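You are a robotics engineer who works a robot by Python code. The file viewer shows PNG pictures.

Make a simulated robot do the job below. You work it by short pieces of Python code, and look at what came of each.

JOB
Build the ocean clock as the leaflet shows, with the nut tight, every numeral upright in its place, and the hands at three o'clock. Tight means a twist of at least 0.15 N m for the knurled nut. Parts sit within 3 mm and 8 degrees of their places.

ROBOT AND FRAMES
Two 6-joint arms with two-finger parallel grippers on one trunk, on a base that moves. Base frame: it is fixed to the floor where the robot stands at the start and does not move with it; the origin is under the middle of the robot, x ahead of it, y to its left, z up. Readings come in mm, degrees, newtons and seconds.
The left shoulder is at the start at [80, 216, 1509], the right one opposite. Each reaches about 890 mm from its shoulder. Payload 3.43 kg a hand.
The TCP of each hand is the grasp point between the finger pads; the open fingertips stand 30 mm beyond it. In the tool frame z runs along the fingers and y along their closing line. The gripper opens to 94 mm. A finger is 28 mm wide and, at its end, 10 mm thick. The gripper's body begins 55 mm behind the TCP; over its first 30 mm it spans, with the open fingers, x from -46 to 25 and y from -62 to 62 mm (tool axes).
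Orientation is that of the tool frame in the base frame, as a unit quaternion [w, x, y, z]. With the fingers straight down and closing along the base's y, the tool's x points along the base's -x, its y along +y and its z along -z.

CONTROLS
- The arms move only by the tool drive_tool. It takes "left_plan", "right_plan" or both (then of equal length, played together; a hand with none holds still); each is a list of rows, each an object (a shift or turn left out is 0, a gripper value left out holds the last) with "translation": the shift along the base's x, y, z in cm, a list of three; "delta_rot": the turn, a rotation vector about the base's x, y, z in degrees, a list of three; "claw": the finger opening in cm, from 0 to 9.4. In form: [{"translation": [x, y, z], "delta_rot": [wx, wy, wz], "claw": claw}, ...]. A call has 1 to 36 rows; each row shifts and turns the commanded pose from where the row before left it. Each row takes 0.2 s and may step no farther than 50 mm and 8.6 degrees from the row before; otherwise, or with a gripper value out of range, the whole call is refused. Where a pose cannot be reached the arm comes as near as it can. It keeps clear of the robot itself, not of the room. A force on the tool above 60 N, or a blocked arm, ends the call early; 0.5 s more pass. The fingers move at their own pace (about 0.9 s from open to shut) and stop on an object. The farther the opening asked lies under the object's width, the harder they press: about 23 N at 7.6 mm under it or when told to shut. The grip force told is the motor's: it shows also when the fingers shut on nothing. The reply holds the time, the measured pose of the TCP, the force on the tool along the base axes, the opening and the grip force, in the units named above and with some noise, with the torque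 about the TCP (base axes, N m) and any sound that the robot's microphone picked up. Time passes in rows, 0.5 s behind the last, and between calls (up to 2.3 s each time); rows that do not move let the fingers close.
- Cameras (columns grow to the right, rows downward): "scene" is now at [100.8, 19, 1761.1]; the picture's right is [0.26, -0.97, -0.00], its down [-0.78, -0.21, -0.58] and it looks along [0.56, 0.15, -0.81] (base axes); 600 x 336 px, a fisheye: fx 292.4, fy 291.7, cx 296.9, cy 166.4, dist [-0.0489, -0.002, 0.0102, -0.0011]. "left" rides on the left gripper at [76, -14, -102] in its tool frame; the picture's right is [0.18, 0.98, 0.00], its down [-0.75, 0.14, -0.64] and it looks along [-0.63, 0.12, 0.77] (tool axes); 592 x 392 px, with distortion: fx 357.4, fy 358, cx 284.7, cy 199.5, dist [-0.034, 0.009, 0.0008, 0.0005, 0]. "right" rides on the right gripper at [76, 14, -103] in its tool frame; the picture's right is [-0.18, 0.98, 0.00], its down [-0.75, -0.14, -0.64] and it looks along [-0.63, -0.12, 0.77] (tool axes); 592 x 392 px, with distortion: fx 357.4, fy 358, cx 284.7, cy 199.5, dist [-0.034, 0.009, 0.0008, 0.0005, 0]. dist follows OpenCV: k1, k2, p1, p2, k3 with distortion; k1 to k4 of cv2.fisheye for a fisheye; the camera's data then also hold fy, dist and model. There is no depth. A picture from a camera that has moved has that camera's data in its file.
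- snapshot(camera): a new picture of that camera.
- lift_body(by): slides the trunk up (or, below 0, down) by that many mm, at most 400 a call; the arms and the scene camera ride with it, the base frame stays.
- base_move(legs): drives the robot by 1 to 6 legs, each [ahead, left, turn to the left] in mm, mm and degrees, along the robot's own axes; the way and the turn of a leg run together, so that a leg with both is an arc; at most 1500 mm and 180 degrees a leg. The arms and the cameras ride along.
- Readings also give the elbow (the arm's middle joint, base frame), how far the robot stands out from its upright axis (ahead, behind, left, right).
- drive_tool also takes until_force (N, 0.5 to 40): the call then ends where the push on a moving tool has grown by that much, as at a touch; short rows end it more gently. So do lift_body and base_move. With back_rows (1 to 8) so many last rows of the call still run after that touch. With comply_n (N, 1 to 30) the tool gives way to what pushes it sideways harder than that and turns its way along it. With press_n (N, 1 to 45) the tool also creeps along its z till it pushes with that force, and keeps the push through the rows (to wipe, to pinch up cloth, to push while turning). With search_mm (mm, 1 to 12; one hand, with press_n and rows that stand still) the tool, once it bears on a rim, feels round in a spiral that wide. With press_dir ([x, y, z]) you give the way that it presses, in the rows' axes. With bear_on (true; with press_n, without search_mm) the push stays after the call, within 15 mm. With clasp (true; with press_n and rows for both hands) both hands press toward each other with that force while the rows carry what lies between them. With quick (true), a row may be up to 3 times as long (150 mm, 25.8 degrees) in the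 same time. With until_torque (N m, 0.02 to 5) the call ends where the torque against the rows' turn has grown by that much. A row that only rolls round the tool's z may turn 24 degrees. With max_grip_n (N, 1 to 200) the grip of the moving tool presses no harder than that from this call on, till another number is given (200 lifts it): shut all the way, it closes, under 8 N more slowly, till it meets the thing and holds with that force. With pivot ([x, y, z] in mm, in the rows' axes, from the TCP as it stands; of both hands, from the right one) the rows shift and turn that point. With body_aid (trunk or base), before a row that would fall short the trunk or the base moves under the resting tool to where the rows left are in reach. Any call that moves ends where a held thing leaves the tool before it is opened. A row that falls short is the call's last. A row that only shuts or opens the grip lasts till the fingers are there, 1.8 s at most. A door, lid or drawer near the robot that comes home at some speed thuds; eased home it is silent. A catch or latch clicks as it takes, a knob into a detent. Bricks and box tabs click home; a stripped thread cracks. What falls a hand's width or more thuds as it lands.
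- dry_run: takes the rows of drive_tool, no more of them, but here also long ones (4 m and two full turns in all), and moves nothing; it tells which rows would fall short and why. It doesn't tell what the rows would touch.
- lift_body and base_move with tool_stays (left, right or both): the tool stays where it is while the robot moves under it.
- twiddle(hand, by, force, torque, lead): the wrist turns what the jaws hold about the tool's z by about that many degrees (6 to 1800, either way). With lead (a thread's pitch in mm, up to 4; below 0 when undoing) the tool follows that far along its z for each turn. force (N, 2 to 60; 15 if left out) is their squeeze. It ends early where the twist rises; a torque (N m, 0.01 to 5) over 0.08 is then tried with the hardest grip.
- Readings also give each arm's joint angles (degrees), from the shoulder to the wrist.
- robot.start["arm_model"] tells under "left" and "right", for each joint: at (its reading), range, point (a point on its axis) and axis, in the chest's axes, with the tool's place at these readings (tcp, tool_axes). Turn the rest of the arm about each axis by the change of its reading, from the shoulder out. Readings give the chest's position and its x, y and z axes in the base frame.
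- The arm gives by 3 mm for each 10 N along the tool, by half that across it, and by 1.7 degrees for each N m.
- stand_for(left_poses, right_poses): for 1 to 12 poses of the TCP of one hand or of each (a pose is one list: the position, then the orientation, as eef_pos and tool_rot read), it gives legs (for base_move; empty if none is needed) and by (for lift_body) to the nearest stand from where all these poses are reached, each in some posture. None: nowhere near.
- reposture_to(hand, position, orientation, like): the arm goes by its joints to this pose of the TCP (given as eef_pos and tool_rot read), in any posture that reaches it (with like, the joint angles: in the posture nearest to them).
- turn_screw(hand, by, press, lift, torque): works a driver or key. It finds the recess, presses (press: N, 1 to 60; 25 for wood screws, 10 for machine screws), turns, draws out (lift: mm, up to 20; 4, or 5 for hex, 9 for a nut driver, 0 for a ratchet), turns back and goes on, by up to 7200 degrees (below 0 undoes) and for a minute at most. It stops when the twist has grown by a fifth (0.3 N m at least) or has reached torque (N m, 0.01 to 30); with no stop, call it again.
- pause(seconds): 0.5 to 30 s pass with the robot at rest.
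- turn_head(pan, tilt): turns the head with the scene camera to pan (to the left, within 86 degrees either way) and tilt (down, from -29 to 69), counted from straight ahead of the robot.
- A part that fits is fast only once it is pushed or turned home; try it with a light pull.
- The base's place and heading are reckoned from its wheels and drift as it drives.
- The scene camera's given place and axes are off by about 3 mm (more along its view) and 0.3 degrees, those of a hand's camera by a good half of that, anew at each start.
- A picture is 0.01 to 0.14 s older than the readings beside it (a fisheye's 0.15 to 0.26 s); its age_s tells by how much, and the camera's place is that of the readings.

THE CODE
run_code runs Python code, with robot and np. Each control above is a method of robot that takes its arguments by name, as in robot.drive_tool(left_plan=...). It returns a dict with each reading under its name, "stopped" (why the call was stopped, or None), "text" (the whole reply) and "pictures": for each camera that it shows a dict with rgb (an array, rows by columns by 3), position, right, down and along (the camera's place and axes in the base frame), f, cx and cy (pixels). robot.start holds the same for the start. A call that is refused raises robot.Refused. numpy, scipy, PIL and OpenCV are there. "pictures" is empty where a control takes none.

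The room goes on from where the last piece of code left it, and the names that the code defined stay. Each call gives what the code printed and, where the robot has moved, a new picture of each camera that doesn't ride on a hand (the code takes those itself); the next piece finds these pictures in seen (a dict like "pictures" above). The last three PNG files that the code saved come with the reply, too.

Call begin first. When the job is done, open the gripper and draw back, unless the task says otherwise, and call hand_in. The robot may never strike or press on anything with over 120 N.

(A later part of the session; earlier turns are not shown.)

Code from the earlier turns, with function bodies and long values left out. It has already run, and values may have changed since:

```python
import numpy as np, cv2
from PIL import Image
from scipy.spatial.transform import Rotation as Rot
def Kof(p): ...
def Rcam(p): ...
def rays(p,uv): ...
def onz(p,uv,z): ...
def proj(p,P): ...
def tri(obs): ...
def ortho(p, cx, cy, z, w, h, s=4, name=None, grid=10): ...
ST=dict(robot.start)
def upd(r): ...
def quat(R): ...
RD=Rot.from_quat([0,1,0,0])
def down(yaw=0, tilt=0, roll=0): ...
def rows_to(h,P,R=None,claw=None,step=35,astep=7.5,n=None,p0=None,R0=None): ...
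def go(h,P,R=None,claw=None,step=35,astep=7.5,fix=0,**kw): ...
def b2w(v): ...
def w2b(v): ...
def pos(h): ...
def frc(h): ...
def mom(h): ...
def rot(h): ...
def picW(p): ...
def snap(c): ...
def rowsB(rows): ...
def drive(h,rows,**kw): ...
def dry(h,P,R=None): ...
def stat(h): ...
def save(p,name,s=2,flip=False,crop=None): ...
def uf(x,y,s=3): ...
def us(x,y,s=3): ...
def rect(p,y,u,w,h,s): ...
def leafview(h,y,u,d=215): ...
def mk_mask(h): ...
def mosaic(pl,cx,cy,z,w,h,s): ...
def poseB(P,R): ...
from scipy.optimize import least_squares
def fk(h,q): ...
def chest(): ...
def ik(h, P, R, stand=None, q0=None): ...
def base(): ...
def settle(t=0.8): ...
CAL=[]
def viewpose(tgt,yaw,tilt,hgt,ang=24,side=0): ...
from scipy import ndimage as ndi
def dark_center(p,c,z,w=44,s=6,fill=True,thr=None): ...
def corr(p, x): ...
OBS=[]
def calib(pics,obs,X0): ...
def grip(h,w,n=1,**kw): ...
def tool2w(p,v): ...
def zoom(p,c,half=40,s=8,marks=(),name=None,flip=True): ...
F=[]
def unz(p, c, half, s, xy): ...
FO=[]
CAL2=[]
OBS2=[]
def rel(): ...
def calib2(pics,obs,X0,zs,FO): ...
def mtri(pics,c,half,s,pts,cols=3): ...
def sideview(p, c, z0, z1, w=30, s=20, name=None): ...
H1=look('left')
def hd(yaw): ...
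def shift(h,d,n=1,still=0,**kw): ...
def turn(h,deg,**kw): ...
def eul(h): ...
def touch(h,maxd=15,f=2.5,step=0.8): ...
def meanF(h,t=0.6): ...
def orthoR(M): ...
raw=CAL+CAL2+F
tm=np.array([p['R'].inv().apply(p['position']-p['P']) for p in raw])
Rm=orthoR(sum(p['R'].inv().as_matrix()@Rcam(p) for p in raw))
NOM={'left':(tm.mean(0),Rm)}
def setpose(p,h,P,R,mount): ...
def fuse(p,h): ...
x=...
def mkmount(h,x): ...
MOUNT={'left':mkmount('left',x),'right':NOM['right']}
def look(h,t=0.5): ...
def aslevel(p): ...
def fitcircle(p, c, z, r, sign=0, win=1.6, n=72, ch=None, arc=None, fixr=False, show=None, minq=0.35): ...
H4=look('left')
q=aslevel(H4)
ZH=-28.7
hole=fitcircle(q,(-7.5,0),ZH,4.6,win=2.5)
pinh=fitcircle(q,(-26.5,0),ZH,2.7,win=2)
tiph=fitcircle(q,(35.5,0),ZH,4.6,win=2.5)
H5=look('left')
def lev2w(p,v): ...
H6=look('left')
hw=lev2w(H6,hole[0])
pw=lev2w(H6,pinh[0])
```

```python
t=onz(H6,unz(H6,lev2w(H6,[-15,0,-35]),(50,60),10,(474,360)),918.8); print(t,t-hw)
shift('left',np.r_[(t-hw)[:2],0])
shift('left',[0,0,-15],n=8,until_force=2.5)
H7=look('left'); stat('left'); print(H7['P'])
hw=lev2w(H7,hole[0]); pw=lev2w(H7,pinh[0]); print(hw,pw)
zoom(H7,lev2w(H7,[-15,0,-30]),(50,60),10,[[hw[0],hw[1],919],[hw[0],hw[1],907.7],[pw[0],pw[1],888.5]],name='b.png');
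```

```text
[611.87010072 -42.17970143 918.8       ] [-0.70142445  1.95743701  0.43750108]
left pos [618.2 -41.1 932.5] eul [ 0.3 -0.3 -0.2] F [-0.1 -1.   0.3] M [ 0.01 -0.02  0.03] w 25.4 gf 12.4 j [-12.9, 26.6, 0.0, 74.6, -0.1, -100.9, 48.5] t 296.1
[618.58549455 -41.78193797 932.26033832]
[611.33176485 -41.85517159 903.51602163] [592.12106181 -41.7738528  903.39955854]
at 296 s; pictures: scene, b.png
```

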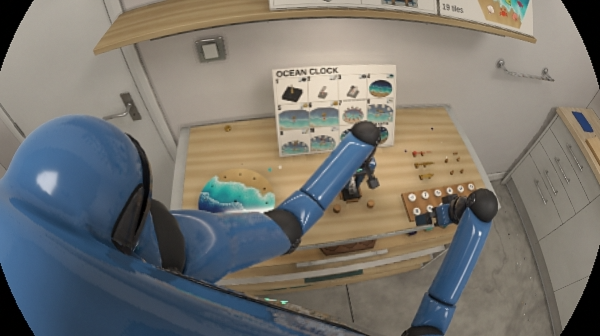

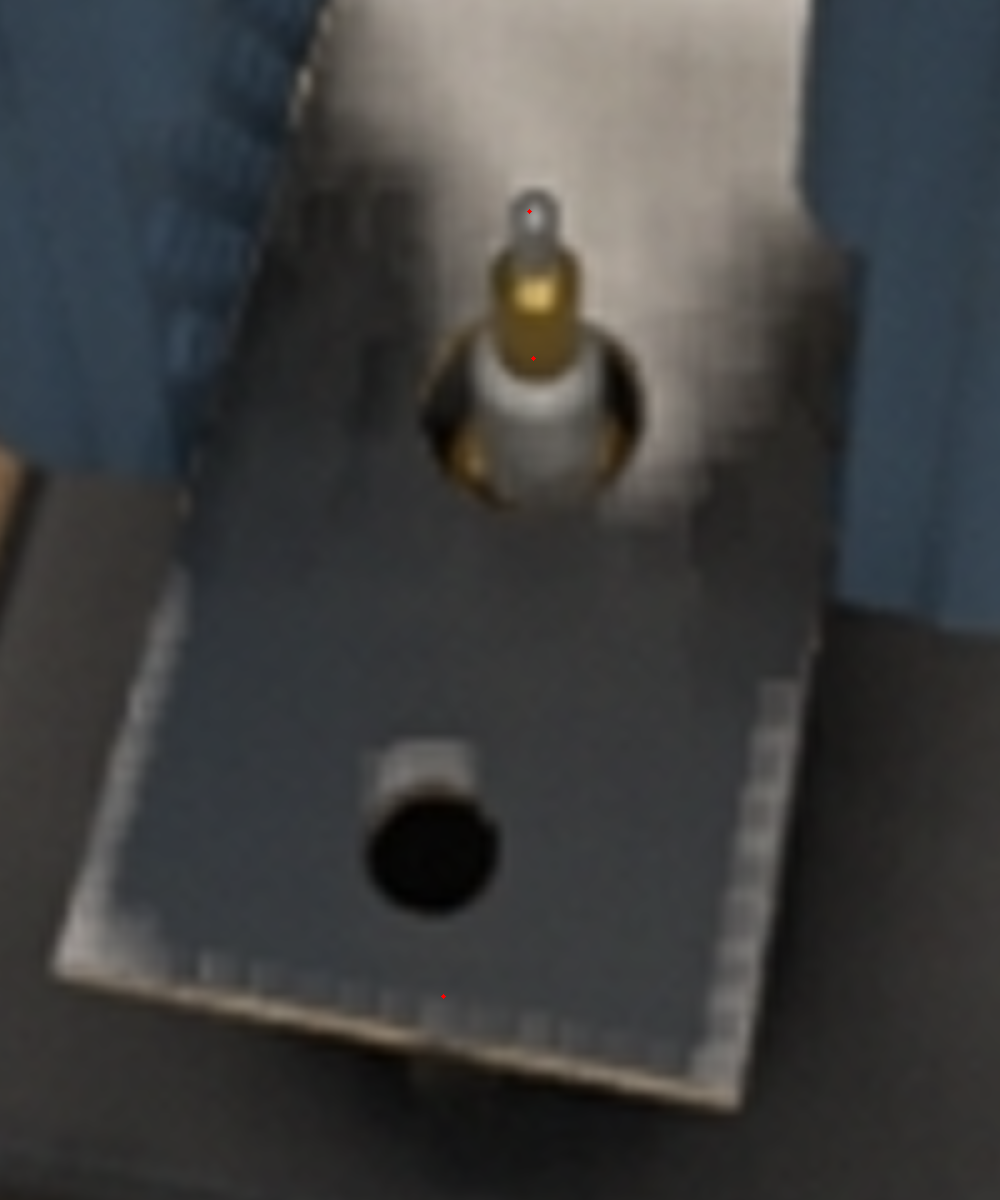

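```python
shift('left',[0,0,-12],n=8,until_force=2.5)
H8=look('left'); stat('left'); print(H8['P'])
hw=lev2w(H8,hole[0]); pw=lev2w(H8,pinh[0]); print(hw,pw)
zoom(H8,lev2w(H8,[-15,0,-25]),(50,60),10,[[hw[0],hw[1],919],[hw[0],hw[1],907.7],[pw[0],pw[1],888.5]],name='b.png');
```

```text
left pos [619.7 -41.6 920.5] eul [ 0.3 -0.3 -0.2] F [ 0.  -0.8 -0.4] M [-0.01 -0.02  0.  ] w 25.4 gf 12.2 j [-12.9, 26.5, 0.0, 72.6, -0.1, -98.8, 48.5] t 298.5
[619.96613392 -41.17796486 919.72997268]
[612.69939438 -41.24884489 890.9889363 ] [593.48857075 -41.18603929 890.88123859]
at 298 s; pictures: scene, b.png
```

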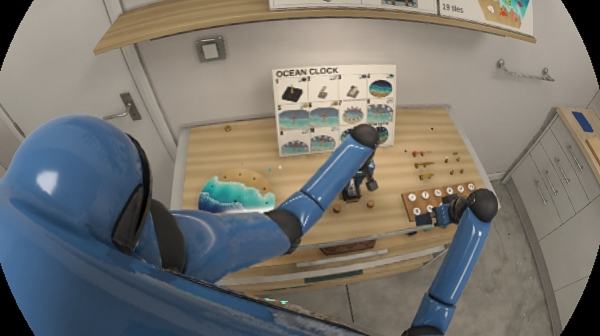

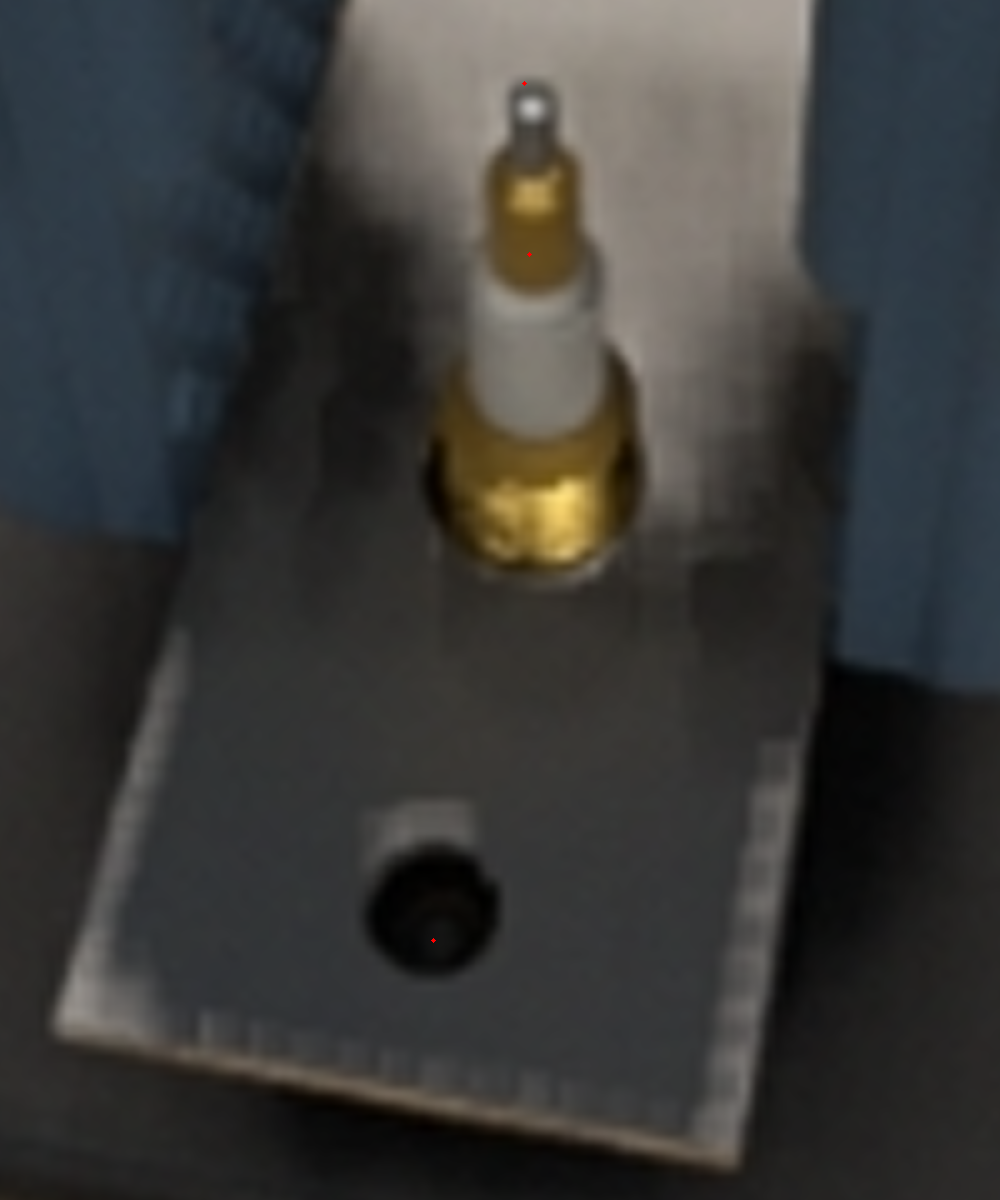

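```python
print(touch('left',15,2.5,1.0)); print(meanF('left').round(1))
H9=look('left'); stat('left'); print(H9['P'])
zoom(H9,lev2w(H9,[-15,0,-25]),(80,70),7,name='b.png');
```

```text
True
[-1.6 -0.2  0.1]
left pos [618.8 -41.8 907.2] eul [ 0.3 -0.3 -0.2] F [-0.6 -0.6  1.2] M [0.01 0.04 0.  ] w 25.4 gf 12.3 j [-12.9, 26.7, 0.0, 70.1, -0.1, -96.5, 48.5] t 303.1
[619.97764158 -41.85672176 906.9650432 ]
at 303 s; pictures: scene, b.png
```

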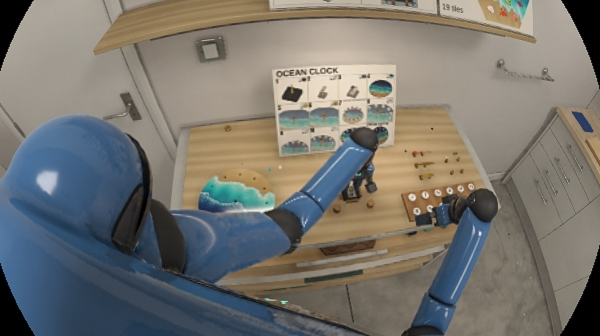

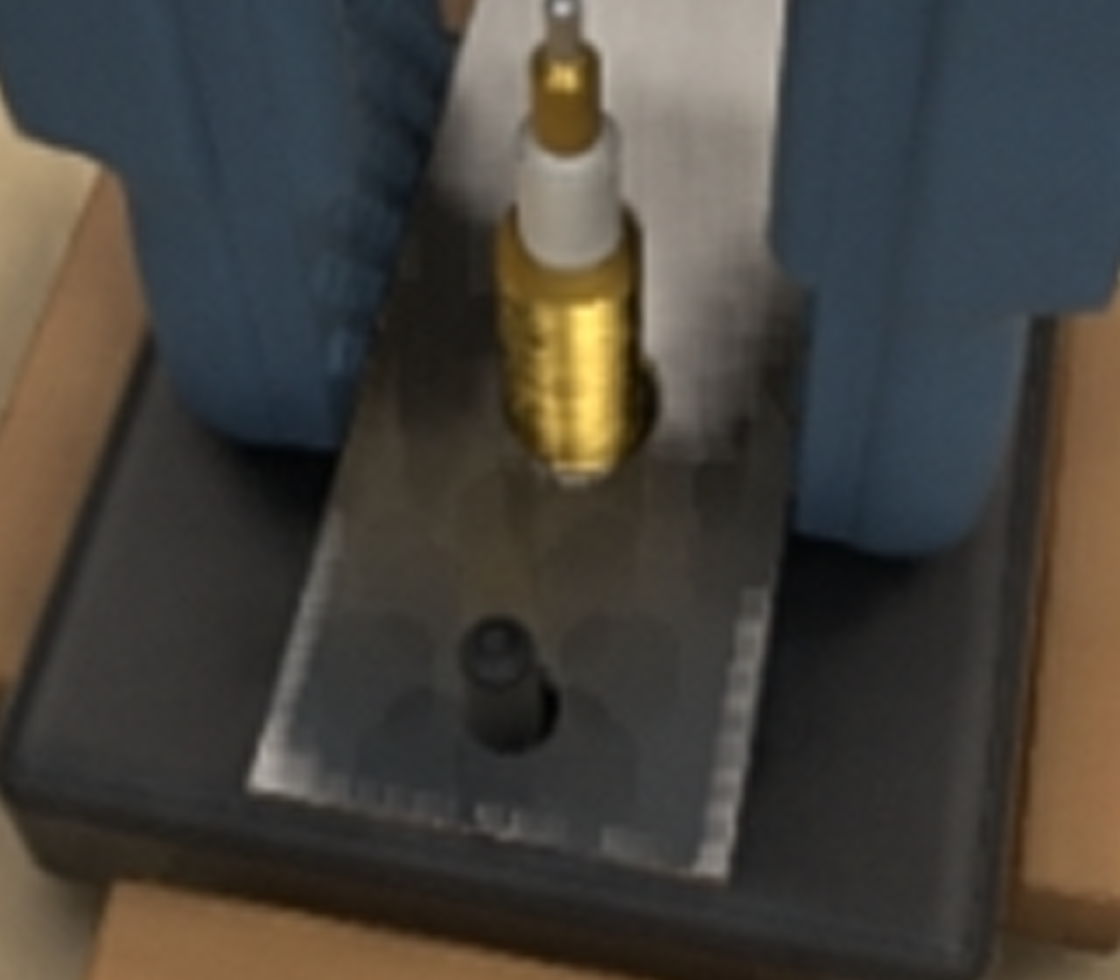

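```python
grip('left',38); shift('left',[0,0,60],n=5)
p=look('left'); zoom(p,[620,-42,890],(80,70),6,name='a.png')
r=upd(robot.lift_body(by=50,tool_stays='both')); settle(1)
go('left',[590,100,965],down(0))
go('left',[580,133,908],down(0),step=20)
p=look('left'); stat('left')
c,d=dark_center(p,(580.3,133),864.5,w=32); print(c,d,c-p['P'])
ortho(p,580,133,864.5,70,60,s=10,name='b.png');
```

```text
left pos [581.7 134.7 909.4] eul [-0.3  0.2  0. ] F [ 0.1  0.4 -0.4] M [-0.05  0.01  0.  ] w 38.3 gf 0.0 j [1.2, 2.2, 0.0, 95.5, 0.1, -97.9, 33.8] t 311.4
[580.79739257 132.48139965 864.5       ] 24.337295713734743 [ -1.28101338  -2.46148865 -44.56123442]
at 311 s; pictures: scene, a.png, b.png
```

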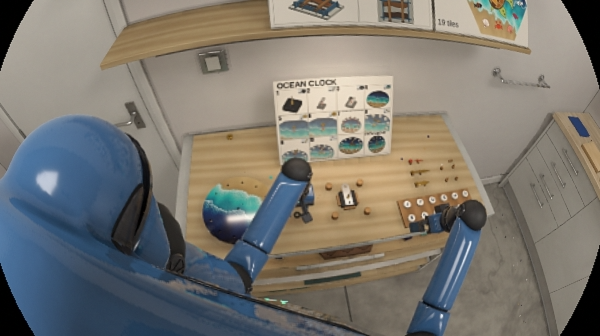

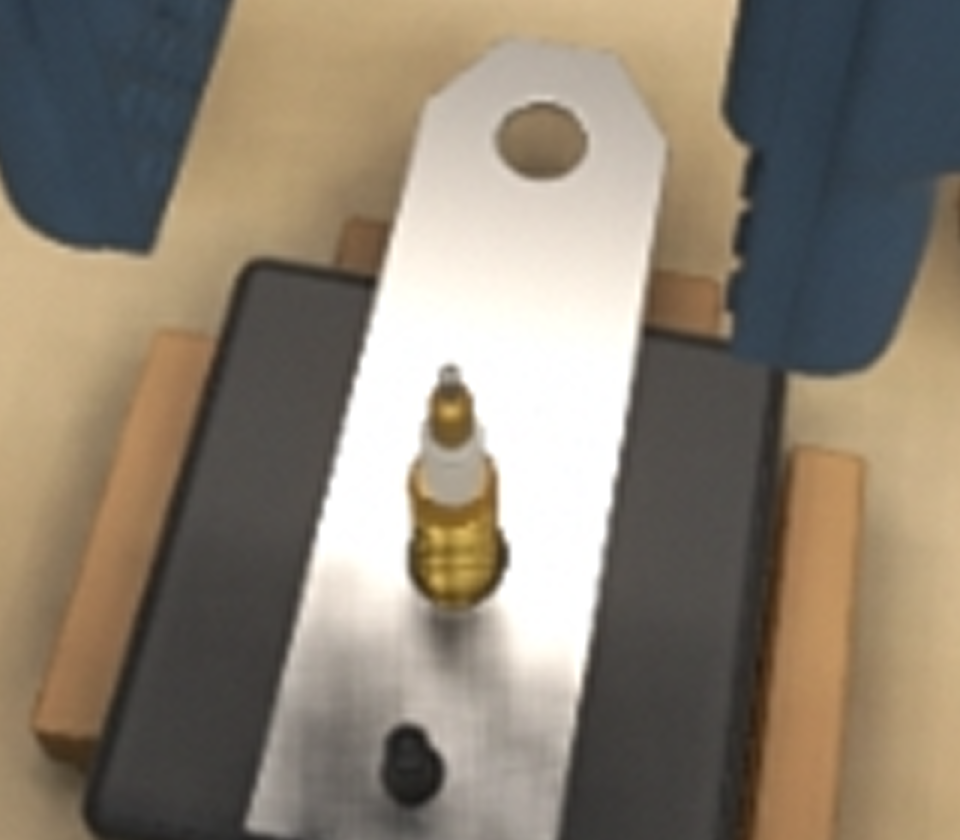

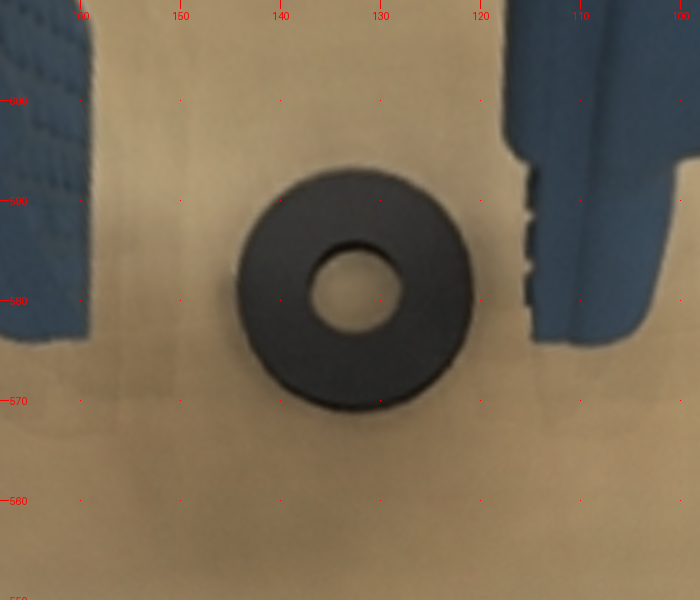

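```python
shift('left',np.r_[(c-p['P'])[:2],-10],n=3)
print(touch('left',10)); print(meanF('left').round(1)); stat('left')
grip('left',0,max_grip_n=12); settle(); stat('left')
shift('left',[0,0,20],n=4); 
p=look('left'); stat('left'); q=aslevel(p)
ZW=-27.7
hole=fitcircle(q,(0,0),ZW,4.7,win=2.5,arc=(90,270)); print(hole, fitcircle(q,(0,0),ZW,12,win=2.5))
ortho(q,0,0,ZW,60,50,s=12,name='a.png');
```

```text
True
[-0.8 -0.6  1.1]
left pos [580.2 133.8 891.6] eul [-0.2  0.5  0.1] F [-0.8 -0.6  1.1] M [-0.04 -0.   -0.01] w 38.7 gf 0.7 j [1.0, 2.4, 0.0, 92.2, 0.2, -94.9, 34.1] t 315.5
left pos [579.7 133.5 891.6] eul [-0.2  0.4 -0. ] F [-0.9  0.6  1.9] M [0.05 0.01 0.03] w 21.8 gf 10.9 j [0.9, 2.4, 0.0, 92.2, 0.1, -94.9, 34.2] t 317.4
left pos [582.  133.1 912.1] eul [-0.2  0.3  0.1] F [-0.5 -0.4 -0.6] M [-0.01  0.   -0.01] w 21.8 gf 11.5 j [0.9, 2.4, 0.0, 95.7, 0.1, -98.4, 34.2] t 319.1
(array([ -2.8369448 ,   0.08351532, -27.7       ]), np.float64(4.489811059425823), 0.044553595388239664, 72) (array([ -3.00370484,  -0.1860246 , -27.7       ]), np.float64(12.26182801706312), 0.1287116816777063, 56)
at 319 s; pictures: scene, a.png
```

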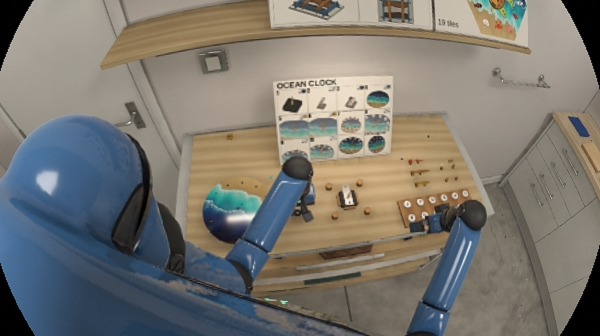

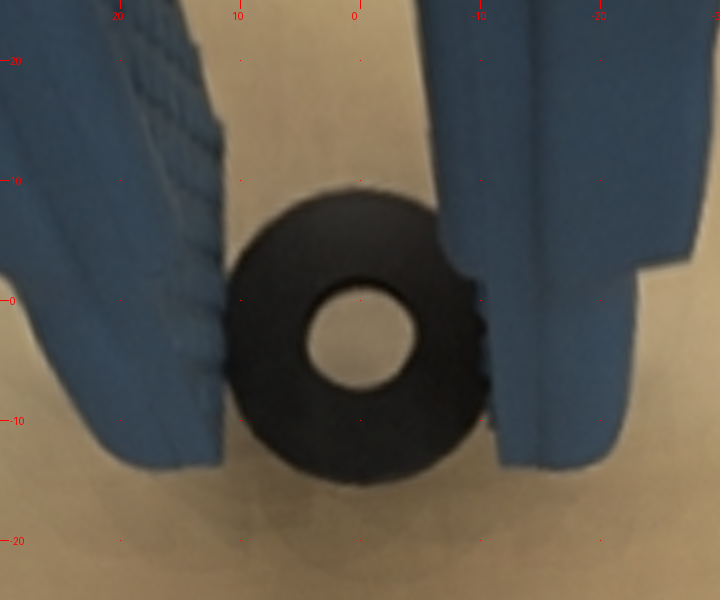

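```python
SH=np.array([611.8,-42.0,919.0])
HO=hole[0]
go('left',[585,120,968],down(0),step=20)
go('left',[SH[0]-HO[0],SH[1]-HO[1],968],down(0),step=25)
go('left',[SH[0]-HO[0],SH[1]-HO[1],957],down(0),step=8)
p=look('left'); stat('left'); print(p['P'])
hw=lev2w(p,HO); print(hw)
ZC=lev2w(p,[-8,0,-40]);zoom(p,ZC,(50,60),10,[[hw[0],hw[1],919],[hw[0],hw[1],907.7],[hw[0]-19.2,hw[1],888.5]],name='b.png');
```

```text
left pos [615.8 -42.9 957.7] eul [-0.3  0.4 -0.2] F [ 0.1  0.6 -0.2] M [-0.03  0.    0.03] w 21.8 gf 11.3 j [-13.1, 26.4, 0.0, 70.5, 0.4, -97.1, 48.2] t 323.3
[615.74426089 -42.58859989 957.26499447]
[612.70673507 -42.55996686 929.58616054]
at 323 s; pictures: scene, b.png
```

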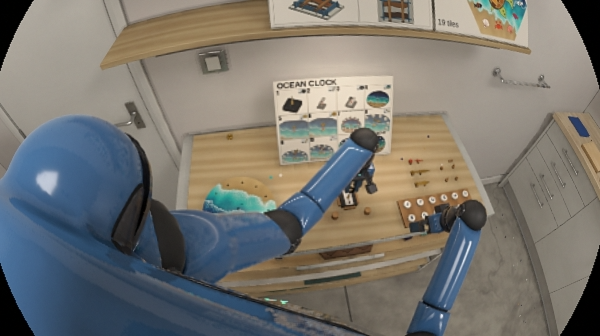

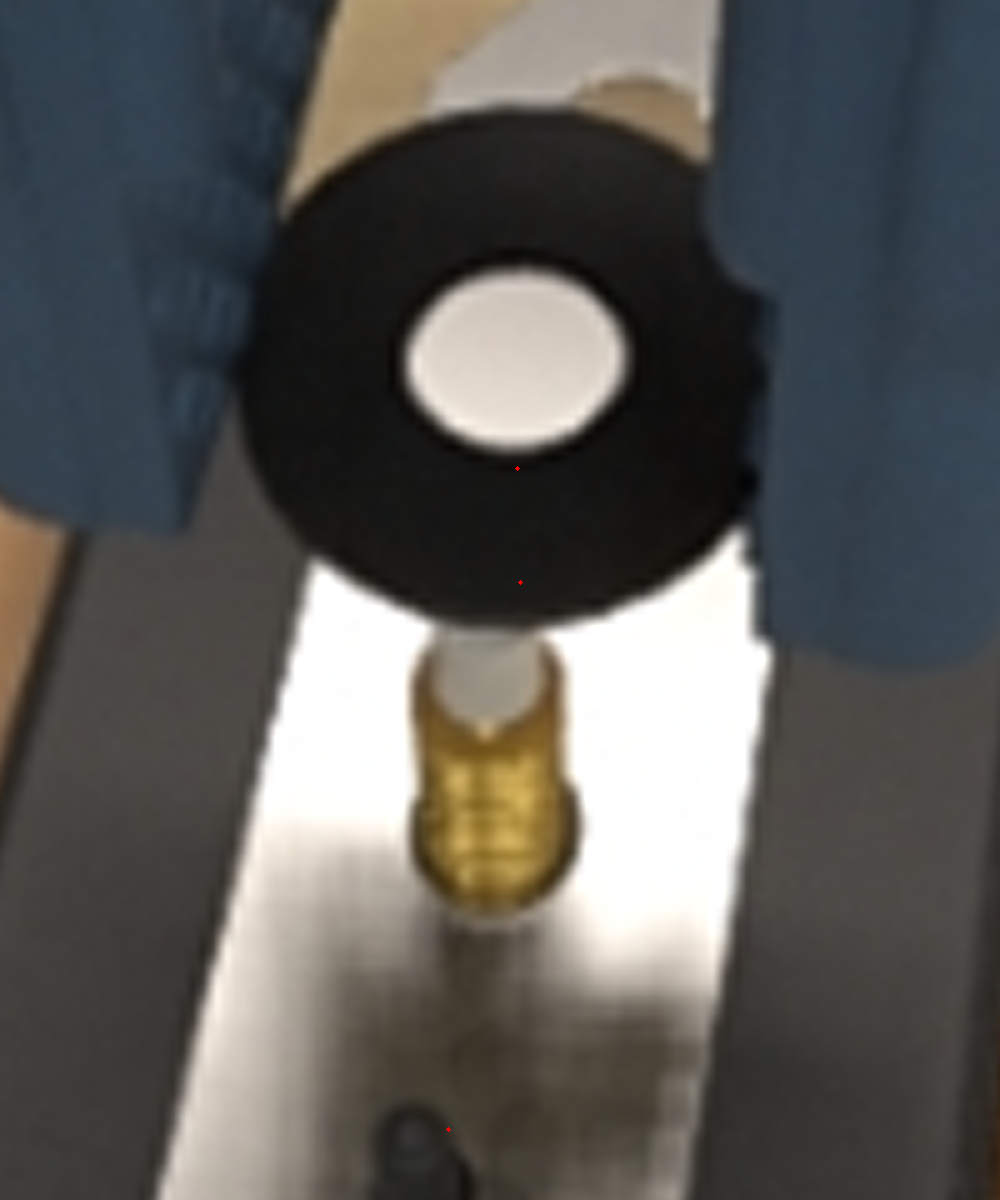

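```python
t=onz(p,unz(p,ZC,(50,60),10,(411,1140)),888.3)+[19,0,0]; print(t,t-hw)
shift('left',np.r_[(t-hw)[:2],0])
shift('left',[0,0,-24],n=12,until_force=2.5)
p=look('left'); stat('left'); print(p['P'])
hw=lev2w(p,HO); print(hw)
ZC=lev2w(p,[-8,0,-28]);zoom(p,ZC,(50,50),10,[[hw[0],hw[1],919],[hw[0],hw[1],907.7],[hw[0]-19.2,hw[1],888.5]],name='b.png');
```

```text
[611.74104161 -40.90737824 888.3       ] [ -0.96569346   1.65258863 -41.28616054]
left pos [614.3 -41.3 931.5] eul [-0.3  0.4 -0.2] F [ 0.3 -0.4 -0.3] M [0.03 0.04 0.02] w 21.8 gf 10.9 j [-13.1, 26.4, 0.0, 66.1, 0.4, -92.6, 48.2] t 327.1
[614.90170311 -41.93434473 932.25786807]
[611.88119716 -41.91286569 904.57716517]
at 327 s; pictures: scene, b.png
```

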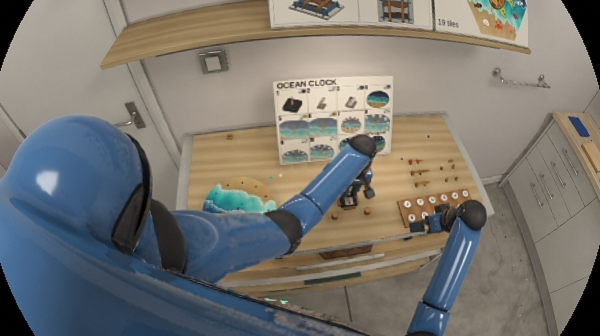

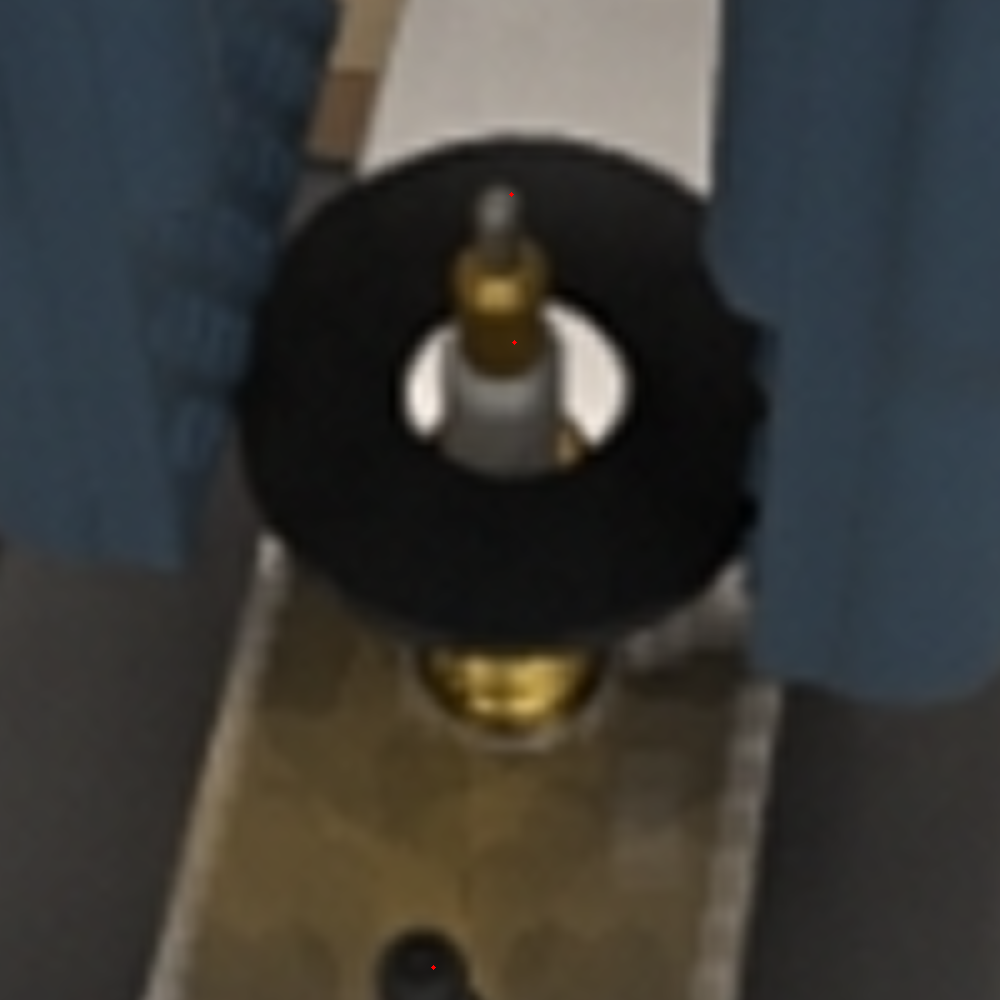

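```python
shift('left',[-0.3,0.5,-1])
print(touch('left',28,2.5,1.0)); print(meanF('left').round(1))
p=look('left'); stat('left'); print(p['P'])
zoom(p,lev2w(p,[-8,0,-22]),(70,70),7,name='b.png');
```

```text
True
[ 0.1 -0.6  1.2]
left pos [614.4 -41.3 909.7] eul [-0.3  0.4 -0.2] F [0.  0.1 1.5] M [ 0.05 -0.03  0.  ] w 21.8 gf 11.2 j [-13.1, 26.9, 0.0, 61.1, 0.4, -88.1, 48.2] t 334.3
[614.90297785 -41.77170639 909.58379517]
at 334 s; pictures: scene, b.png
```

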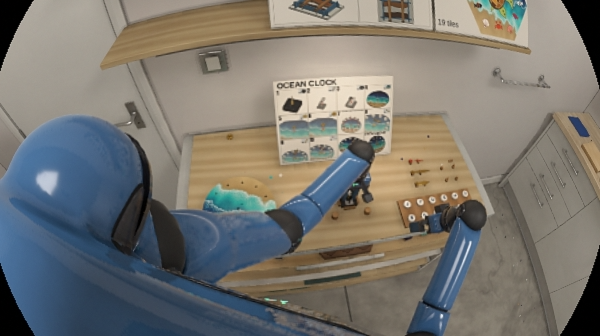

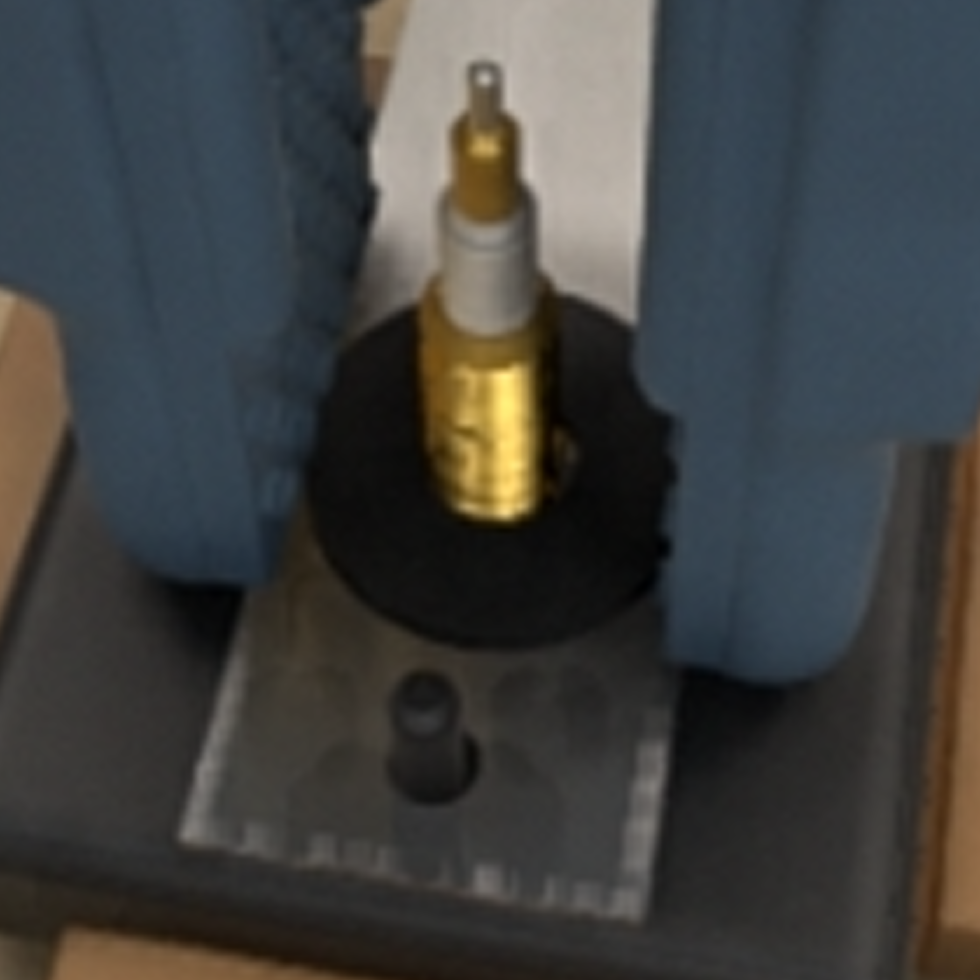

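```python
shift('left',[0,0,0.6]); grip('left',36); shift('left',[0,0,62],n=5)
p=look('left'); zoom(p,[612,-42,890],(60,60),6,name='a.png')
H1f=setpose(H1,'left',H1['P'],H1['R'],MOUNT['left'])
ortho(H1f,930,350,863.5,160,160,s=5,name='b.png')
print(fitcircle(H1f,(938,353),871,4,win=3))
go('left',[700,200,1000],down(0,10))
go('right',[380,-290,1040],down(-30,48))
go('left',[800,350,990],down(0,20))
for z in(1250,1300,1350): print(z,ik('left',[930,353,890],down(0,20),(*base()[:3],z)),ik('right',pos('right'),rot('right'),(*base()[:3],z)))
```

```text
(array([939.89264816, 353.98242085, 871.        ]), np.float64(4.112277869000383), 0.044560824677220445, 72)
1250 (0.0, array([ 36.,  42.,   0.,  68.,   0., -90.,  -1.]), array([ 549.,  349., 1007.])) (0.0, array([   8.,   15.,    0.,  138.,   10., -106.,   -6.]), array([122., -95., 910.]))
1300 (0.0, array([ 36.,  41.,   0.,  62.,   0., -83.,  -1.]), array([ 542.,  349., 1049.])) (0.0, array([  8.,   8.,   0., 135.,  10., -96.,  -8.]), array([ 89., -64., 946.]))
1350 (0.0, array([ 36.,  40.,   0.,  54.,   0., -74.,  -1.]), array([ 541.,  349., 1097.])) (0.0, array([  8.,   2.,   0., 131.,  10., -86., -10.]), array([ 61., -38., 989.]))
at 344 s; pictures: scene, a.png, b.png
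```

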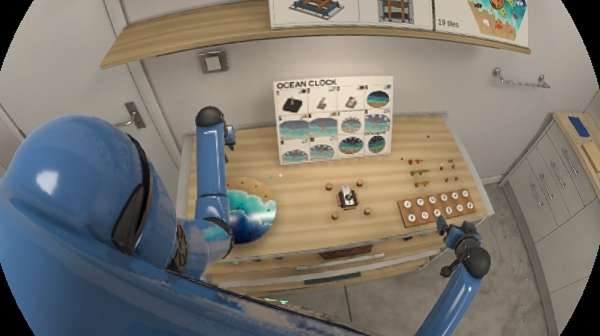

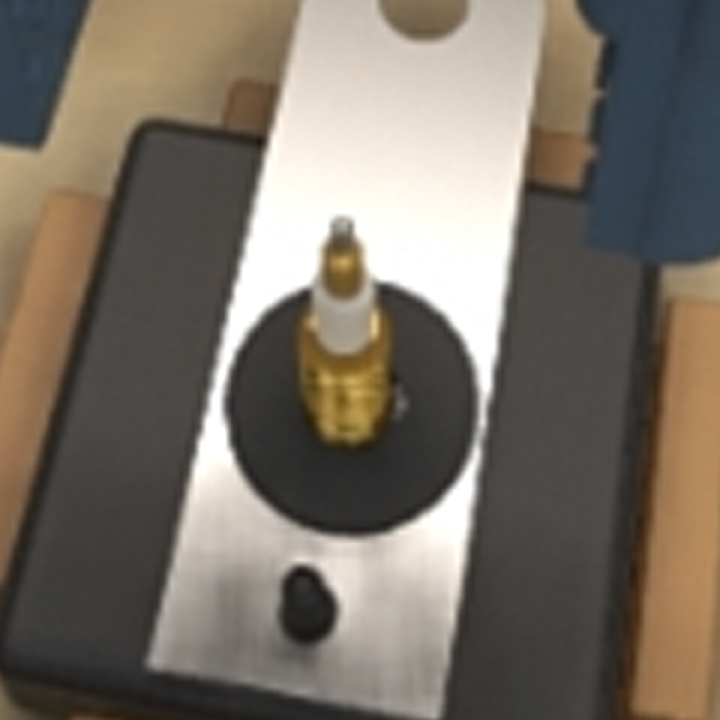

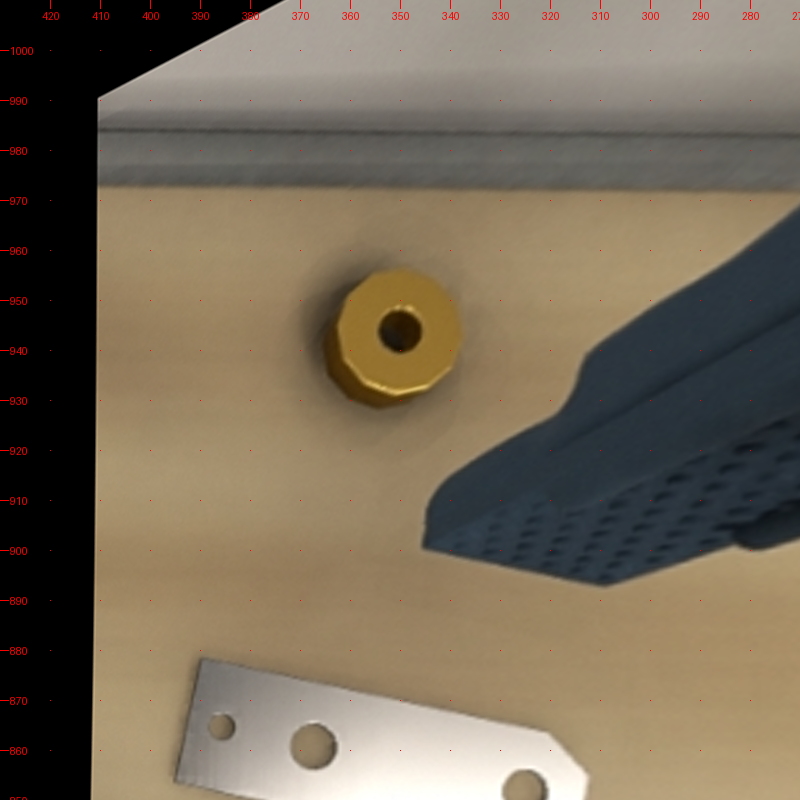

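```python
r=upd(robot.lift_body(by=1340-ST['chest position'][2],tool_stays='both')); settle(1); print(r['stopped'])
go('left',[915,354,950],down(0,20),claw=42,step=25)
go('left',[937,354,912],down(0,20),step=12,until_force=4)
p=look('left'); stat('left')
c=fitcircle(p,(940,354),871,4.1,win=2.5); print(c, c[0]-p['P'])
ortho(p,940,354,871,70,60,s=10,name='a.png');
```

```text
None
left pos [938.3 354.7 911.2] eul [  0.3 -20.    0.2] F [ 0.  -0.4 -1.1] M [ 0.04  0.03 -0.02] w 41.9 gf 0.3 j [36.4, 42.8, 0.0, 54.7, 0.3, -77.5, -0.7] t 351.9
(array([940.39708543, 352.71119804, 871.        ]), np.float64(4.097051974940381), 0.08520377556037229, 72) [  1.34787829  -1.66255178 -40.35592634]
at 352 s; pictures: scene, a.png
```

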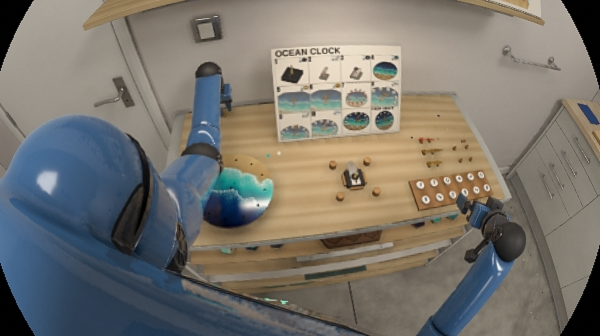

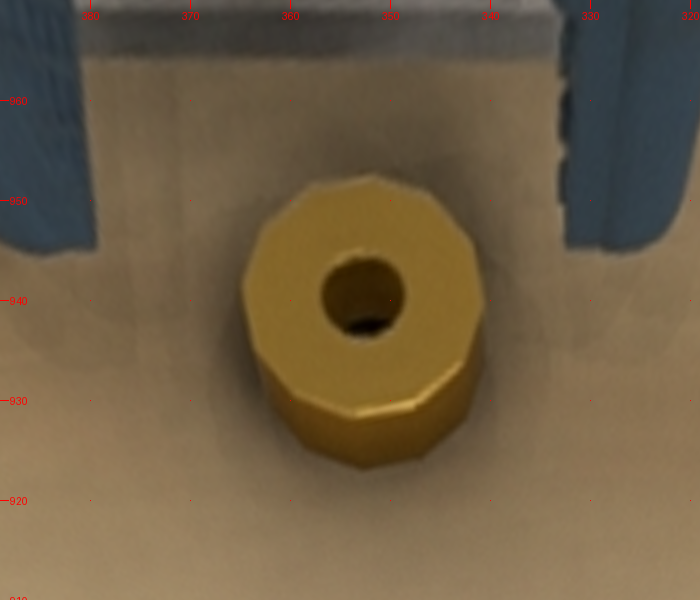

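```python
shift('left',[-0.5,-1.6,-9],n=3)
print(touch('left',10)); stat('left'); zt=pos('left')[2]
shift('left',[0,0,0.5])
grip('left',0,max_grip_n=14); settle(); stat('left')
shift('left',[-5,0,20],n=4)
p=look('left'); stat('left'); zoom(p,tool2w(p,[0,0,30]),(70,60),7,name='a.png');
```

```text
True
left pos [936.7 353.1 895.1] eul [  0.3 -20.    0.2] F [-0.4  0.1  1.3] M [ 0.01  0.01 -0.02] w 41.9 gf 0.1 j [36.3, 42.5, 0.0, 52.2, 0.2, -74.7, -0.6] t 356.0
left pos [936.5 353.6 895.1] eul [  0.2 -19.8  -0. ] F [-0.  -0.6  0.2] M [ 0.02 -0.01 -0.02] w 24.0 gf 12.7 j [36.4, 42.5, 0.0, 52.2, 0.3, -74.8, -0.7] t 358.5
left pos [930.7 352.6 916.3] eul [  0.3 -19.9  -0.2] F [-0.7  0.1 -0.2] M [0.   0.03 0.02] w 24.0 gf 12.4 j [36.3, 41.3, 0.0, 58.1, 0.3, -79.5, -0.6] t 360.1
at 360 s; pictures: scene, a.png
```

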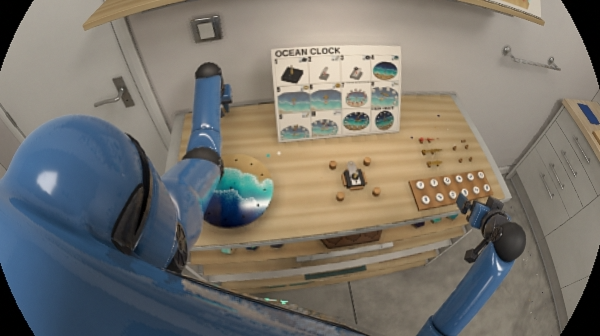

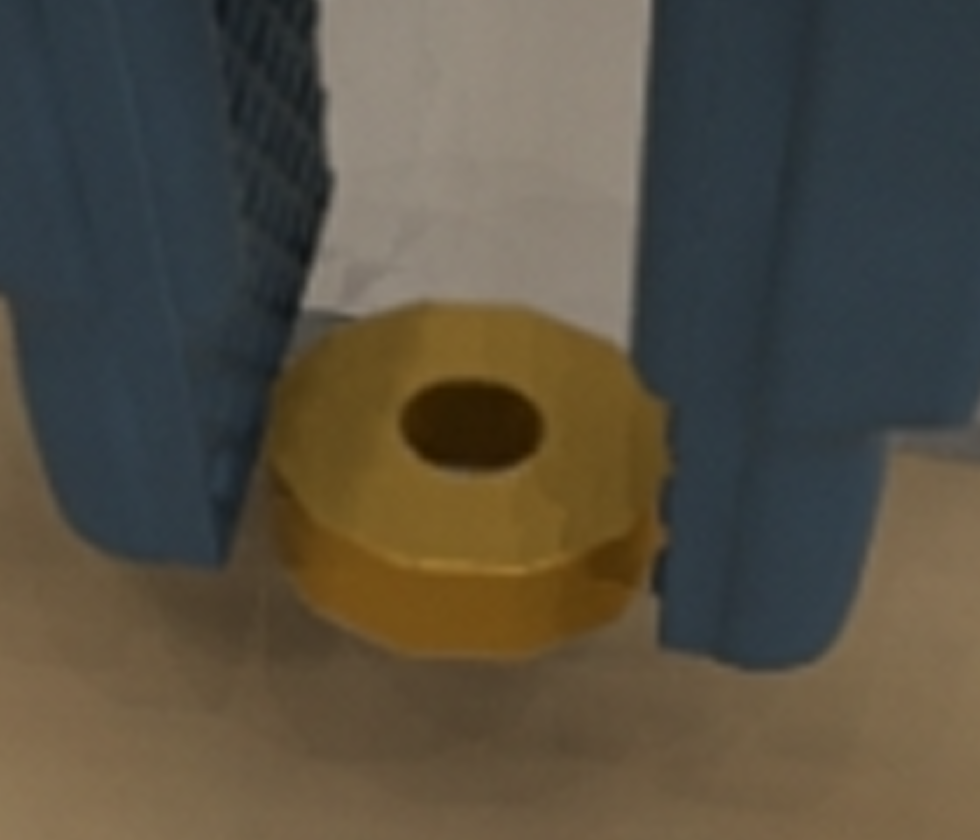

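```python
go('left',[880,345,960],down(0,20),step=20)
go('left',[730,240,965],down(0,20),step=25)
go('left',[720,160,965],down(0,20),step=25)
go('left',[720,160,904],down(0,20),step=15)
print(touch('left',14)); stat('left')
grip('left',42); shift('left',[0,0,40],n=3)
go('left',[700,160,970],down(0,10))
p=look('left'); stat('left'); c=fitcircle(p,(722,160),871,4.1,win=3.5); print(c); NUT=c[0]
ortho(p,720,160,871,70,60,s=6,name='a.png');
r=upd(robot.lift_body(by=1450-ST['chest position'][2],tool_stays='both')); settle(1); print(r['stopped'])
DV=[]
for P,yaw in[([560,320,1010],0),([640,330,1010],-90),([600,300,1010],90)]:
    print(ik('left',P,down(yaw,3))[0])
```

```text
True
left pos [721.9 160.1 895.4] eul [ -0.2 -20.1   0.5] F [-0.5  0.4  0.7] M [ 0.    0.01 -0.01] w 24.0 gf 12.7 j [9.1, 12.0, 0.0, 101.6, -9.1, -95.5, 23.8] t 369.8
  ! left hand out of reach, approached as far as the arm can: row 2 (row 2: joint 5 at its end (1 is at the shoulder); short by 8.0 mm and 2.0 degrees)
left pos [702.3 161.1 963. ] eul [ -0.1 -11.8   0.1] F [-0.1 -0.5 -0.8] M [ 0.03  0.02 -0.01] w 42.1 gf 0.1 j [10.0, 18.1, 0.0, 108.0, -5.7, -115.1, 22.4] t 372.6
(array([725.50211586, 160.14599396, 871.        ]), np.float64(4.18440664147111), 0.04426114326068031, 72)
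None
6.0
12.6
16.2
at 376 s; pictures: scene, a.png
```

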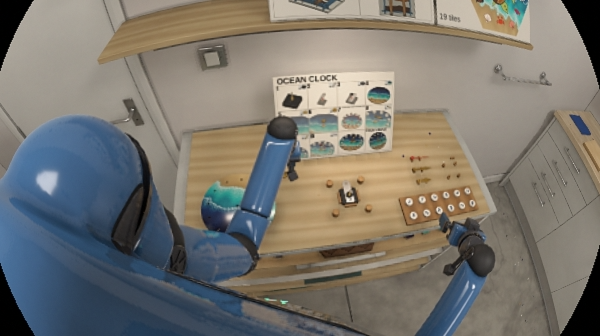

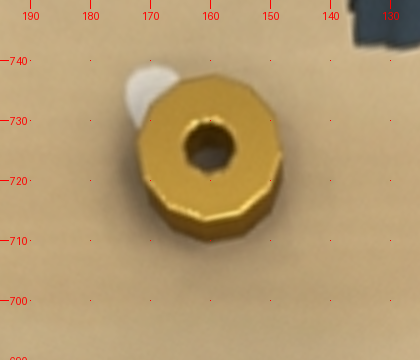

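```python
r=upd(robot.lift_body(by=45,tool_stays='both')); settle(1)
go('left',[690,200,1000],down(0,5))
DV=[]
for P,yaw in[([590,318,1000],0),([597,330,1000],-90),([610,318,1000],-160),([597,305,1000],90),([670,318,1000],0)]:
    if ik('left',P,down(yaw))[0]>0.5: print('skip',P); continue
    go('left',P,down(yaw),claw=94); DV.append(look('left'))
Image.fromarray(np.vstack([np.hstack([ortho(p,597,318,901,260,260,s=2.2) for p in (DV+DV)[k*3:k*3+3]]) for k in range(2)])).save('a.png')
```

```text
! left hand out of reach, approached as far as the arm can: row 3 (row 3: joint 6 at its end (1 is at the shoulder); short by 1.0 mm and 5.0 degrees)
at 394 s; pictures: scene, a.png
```

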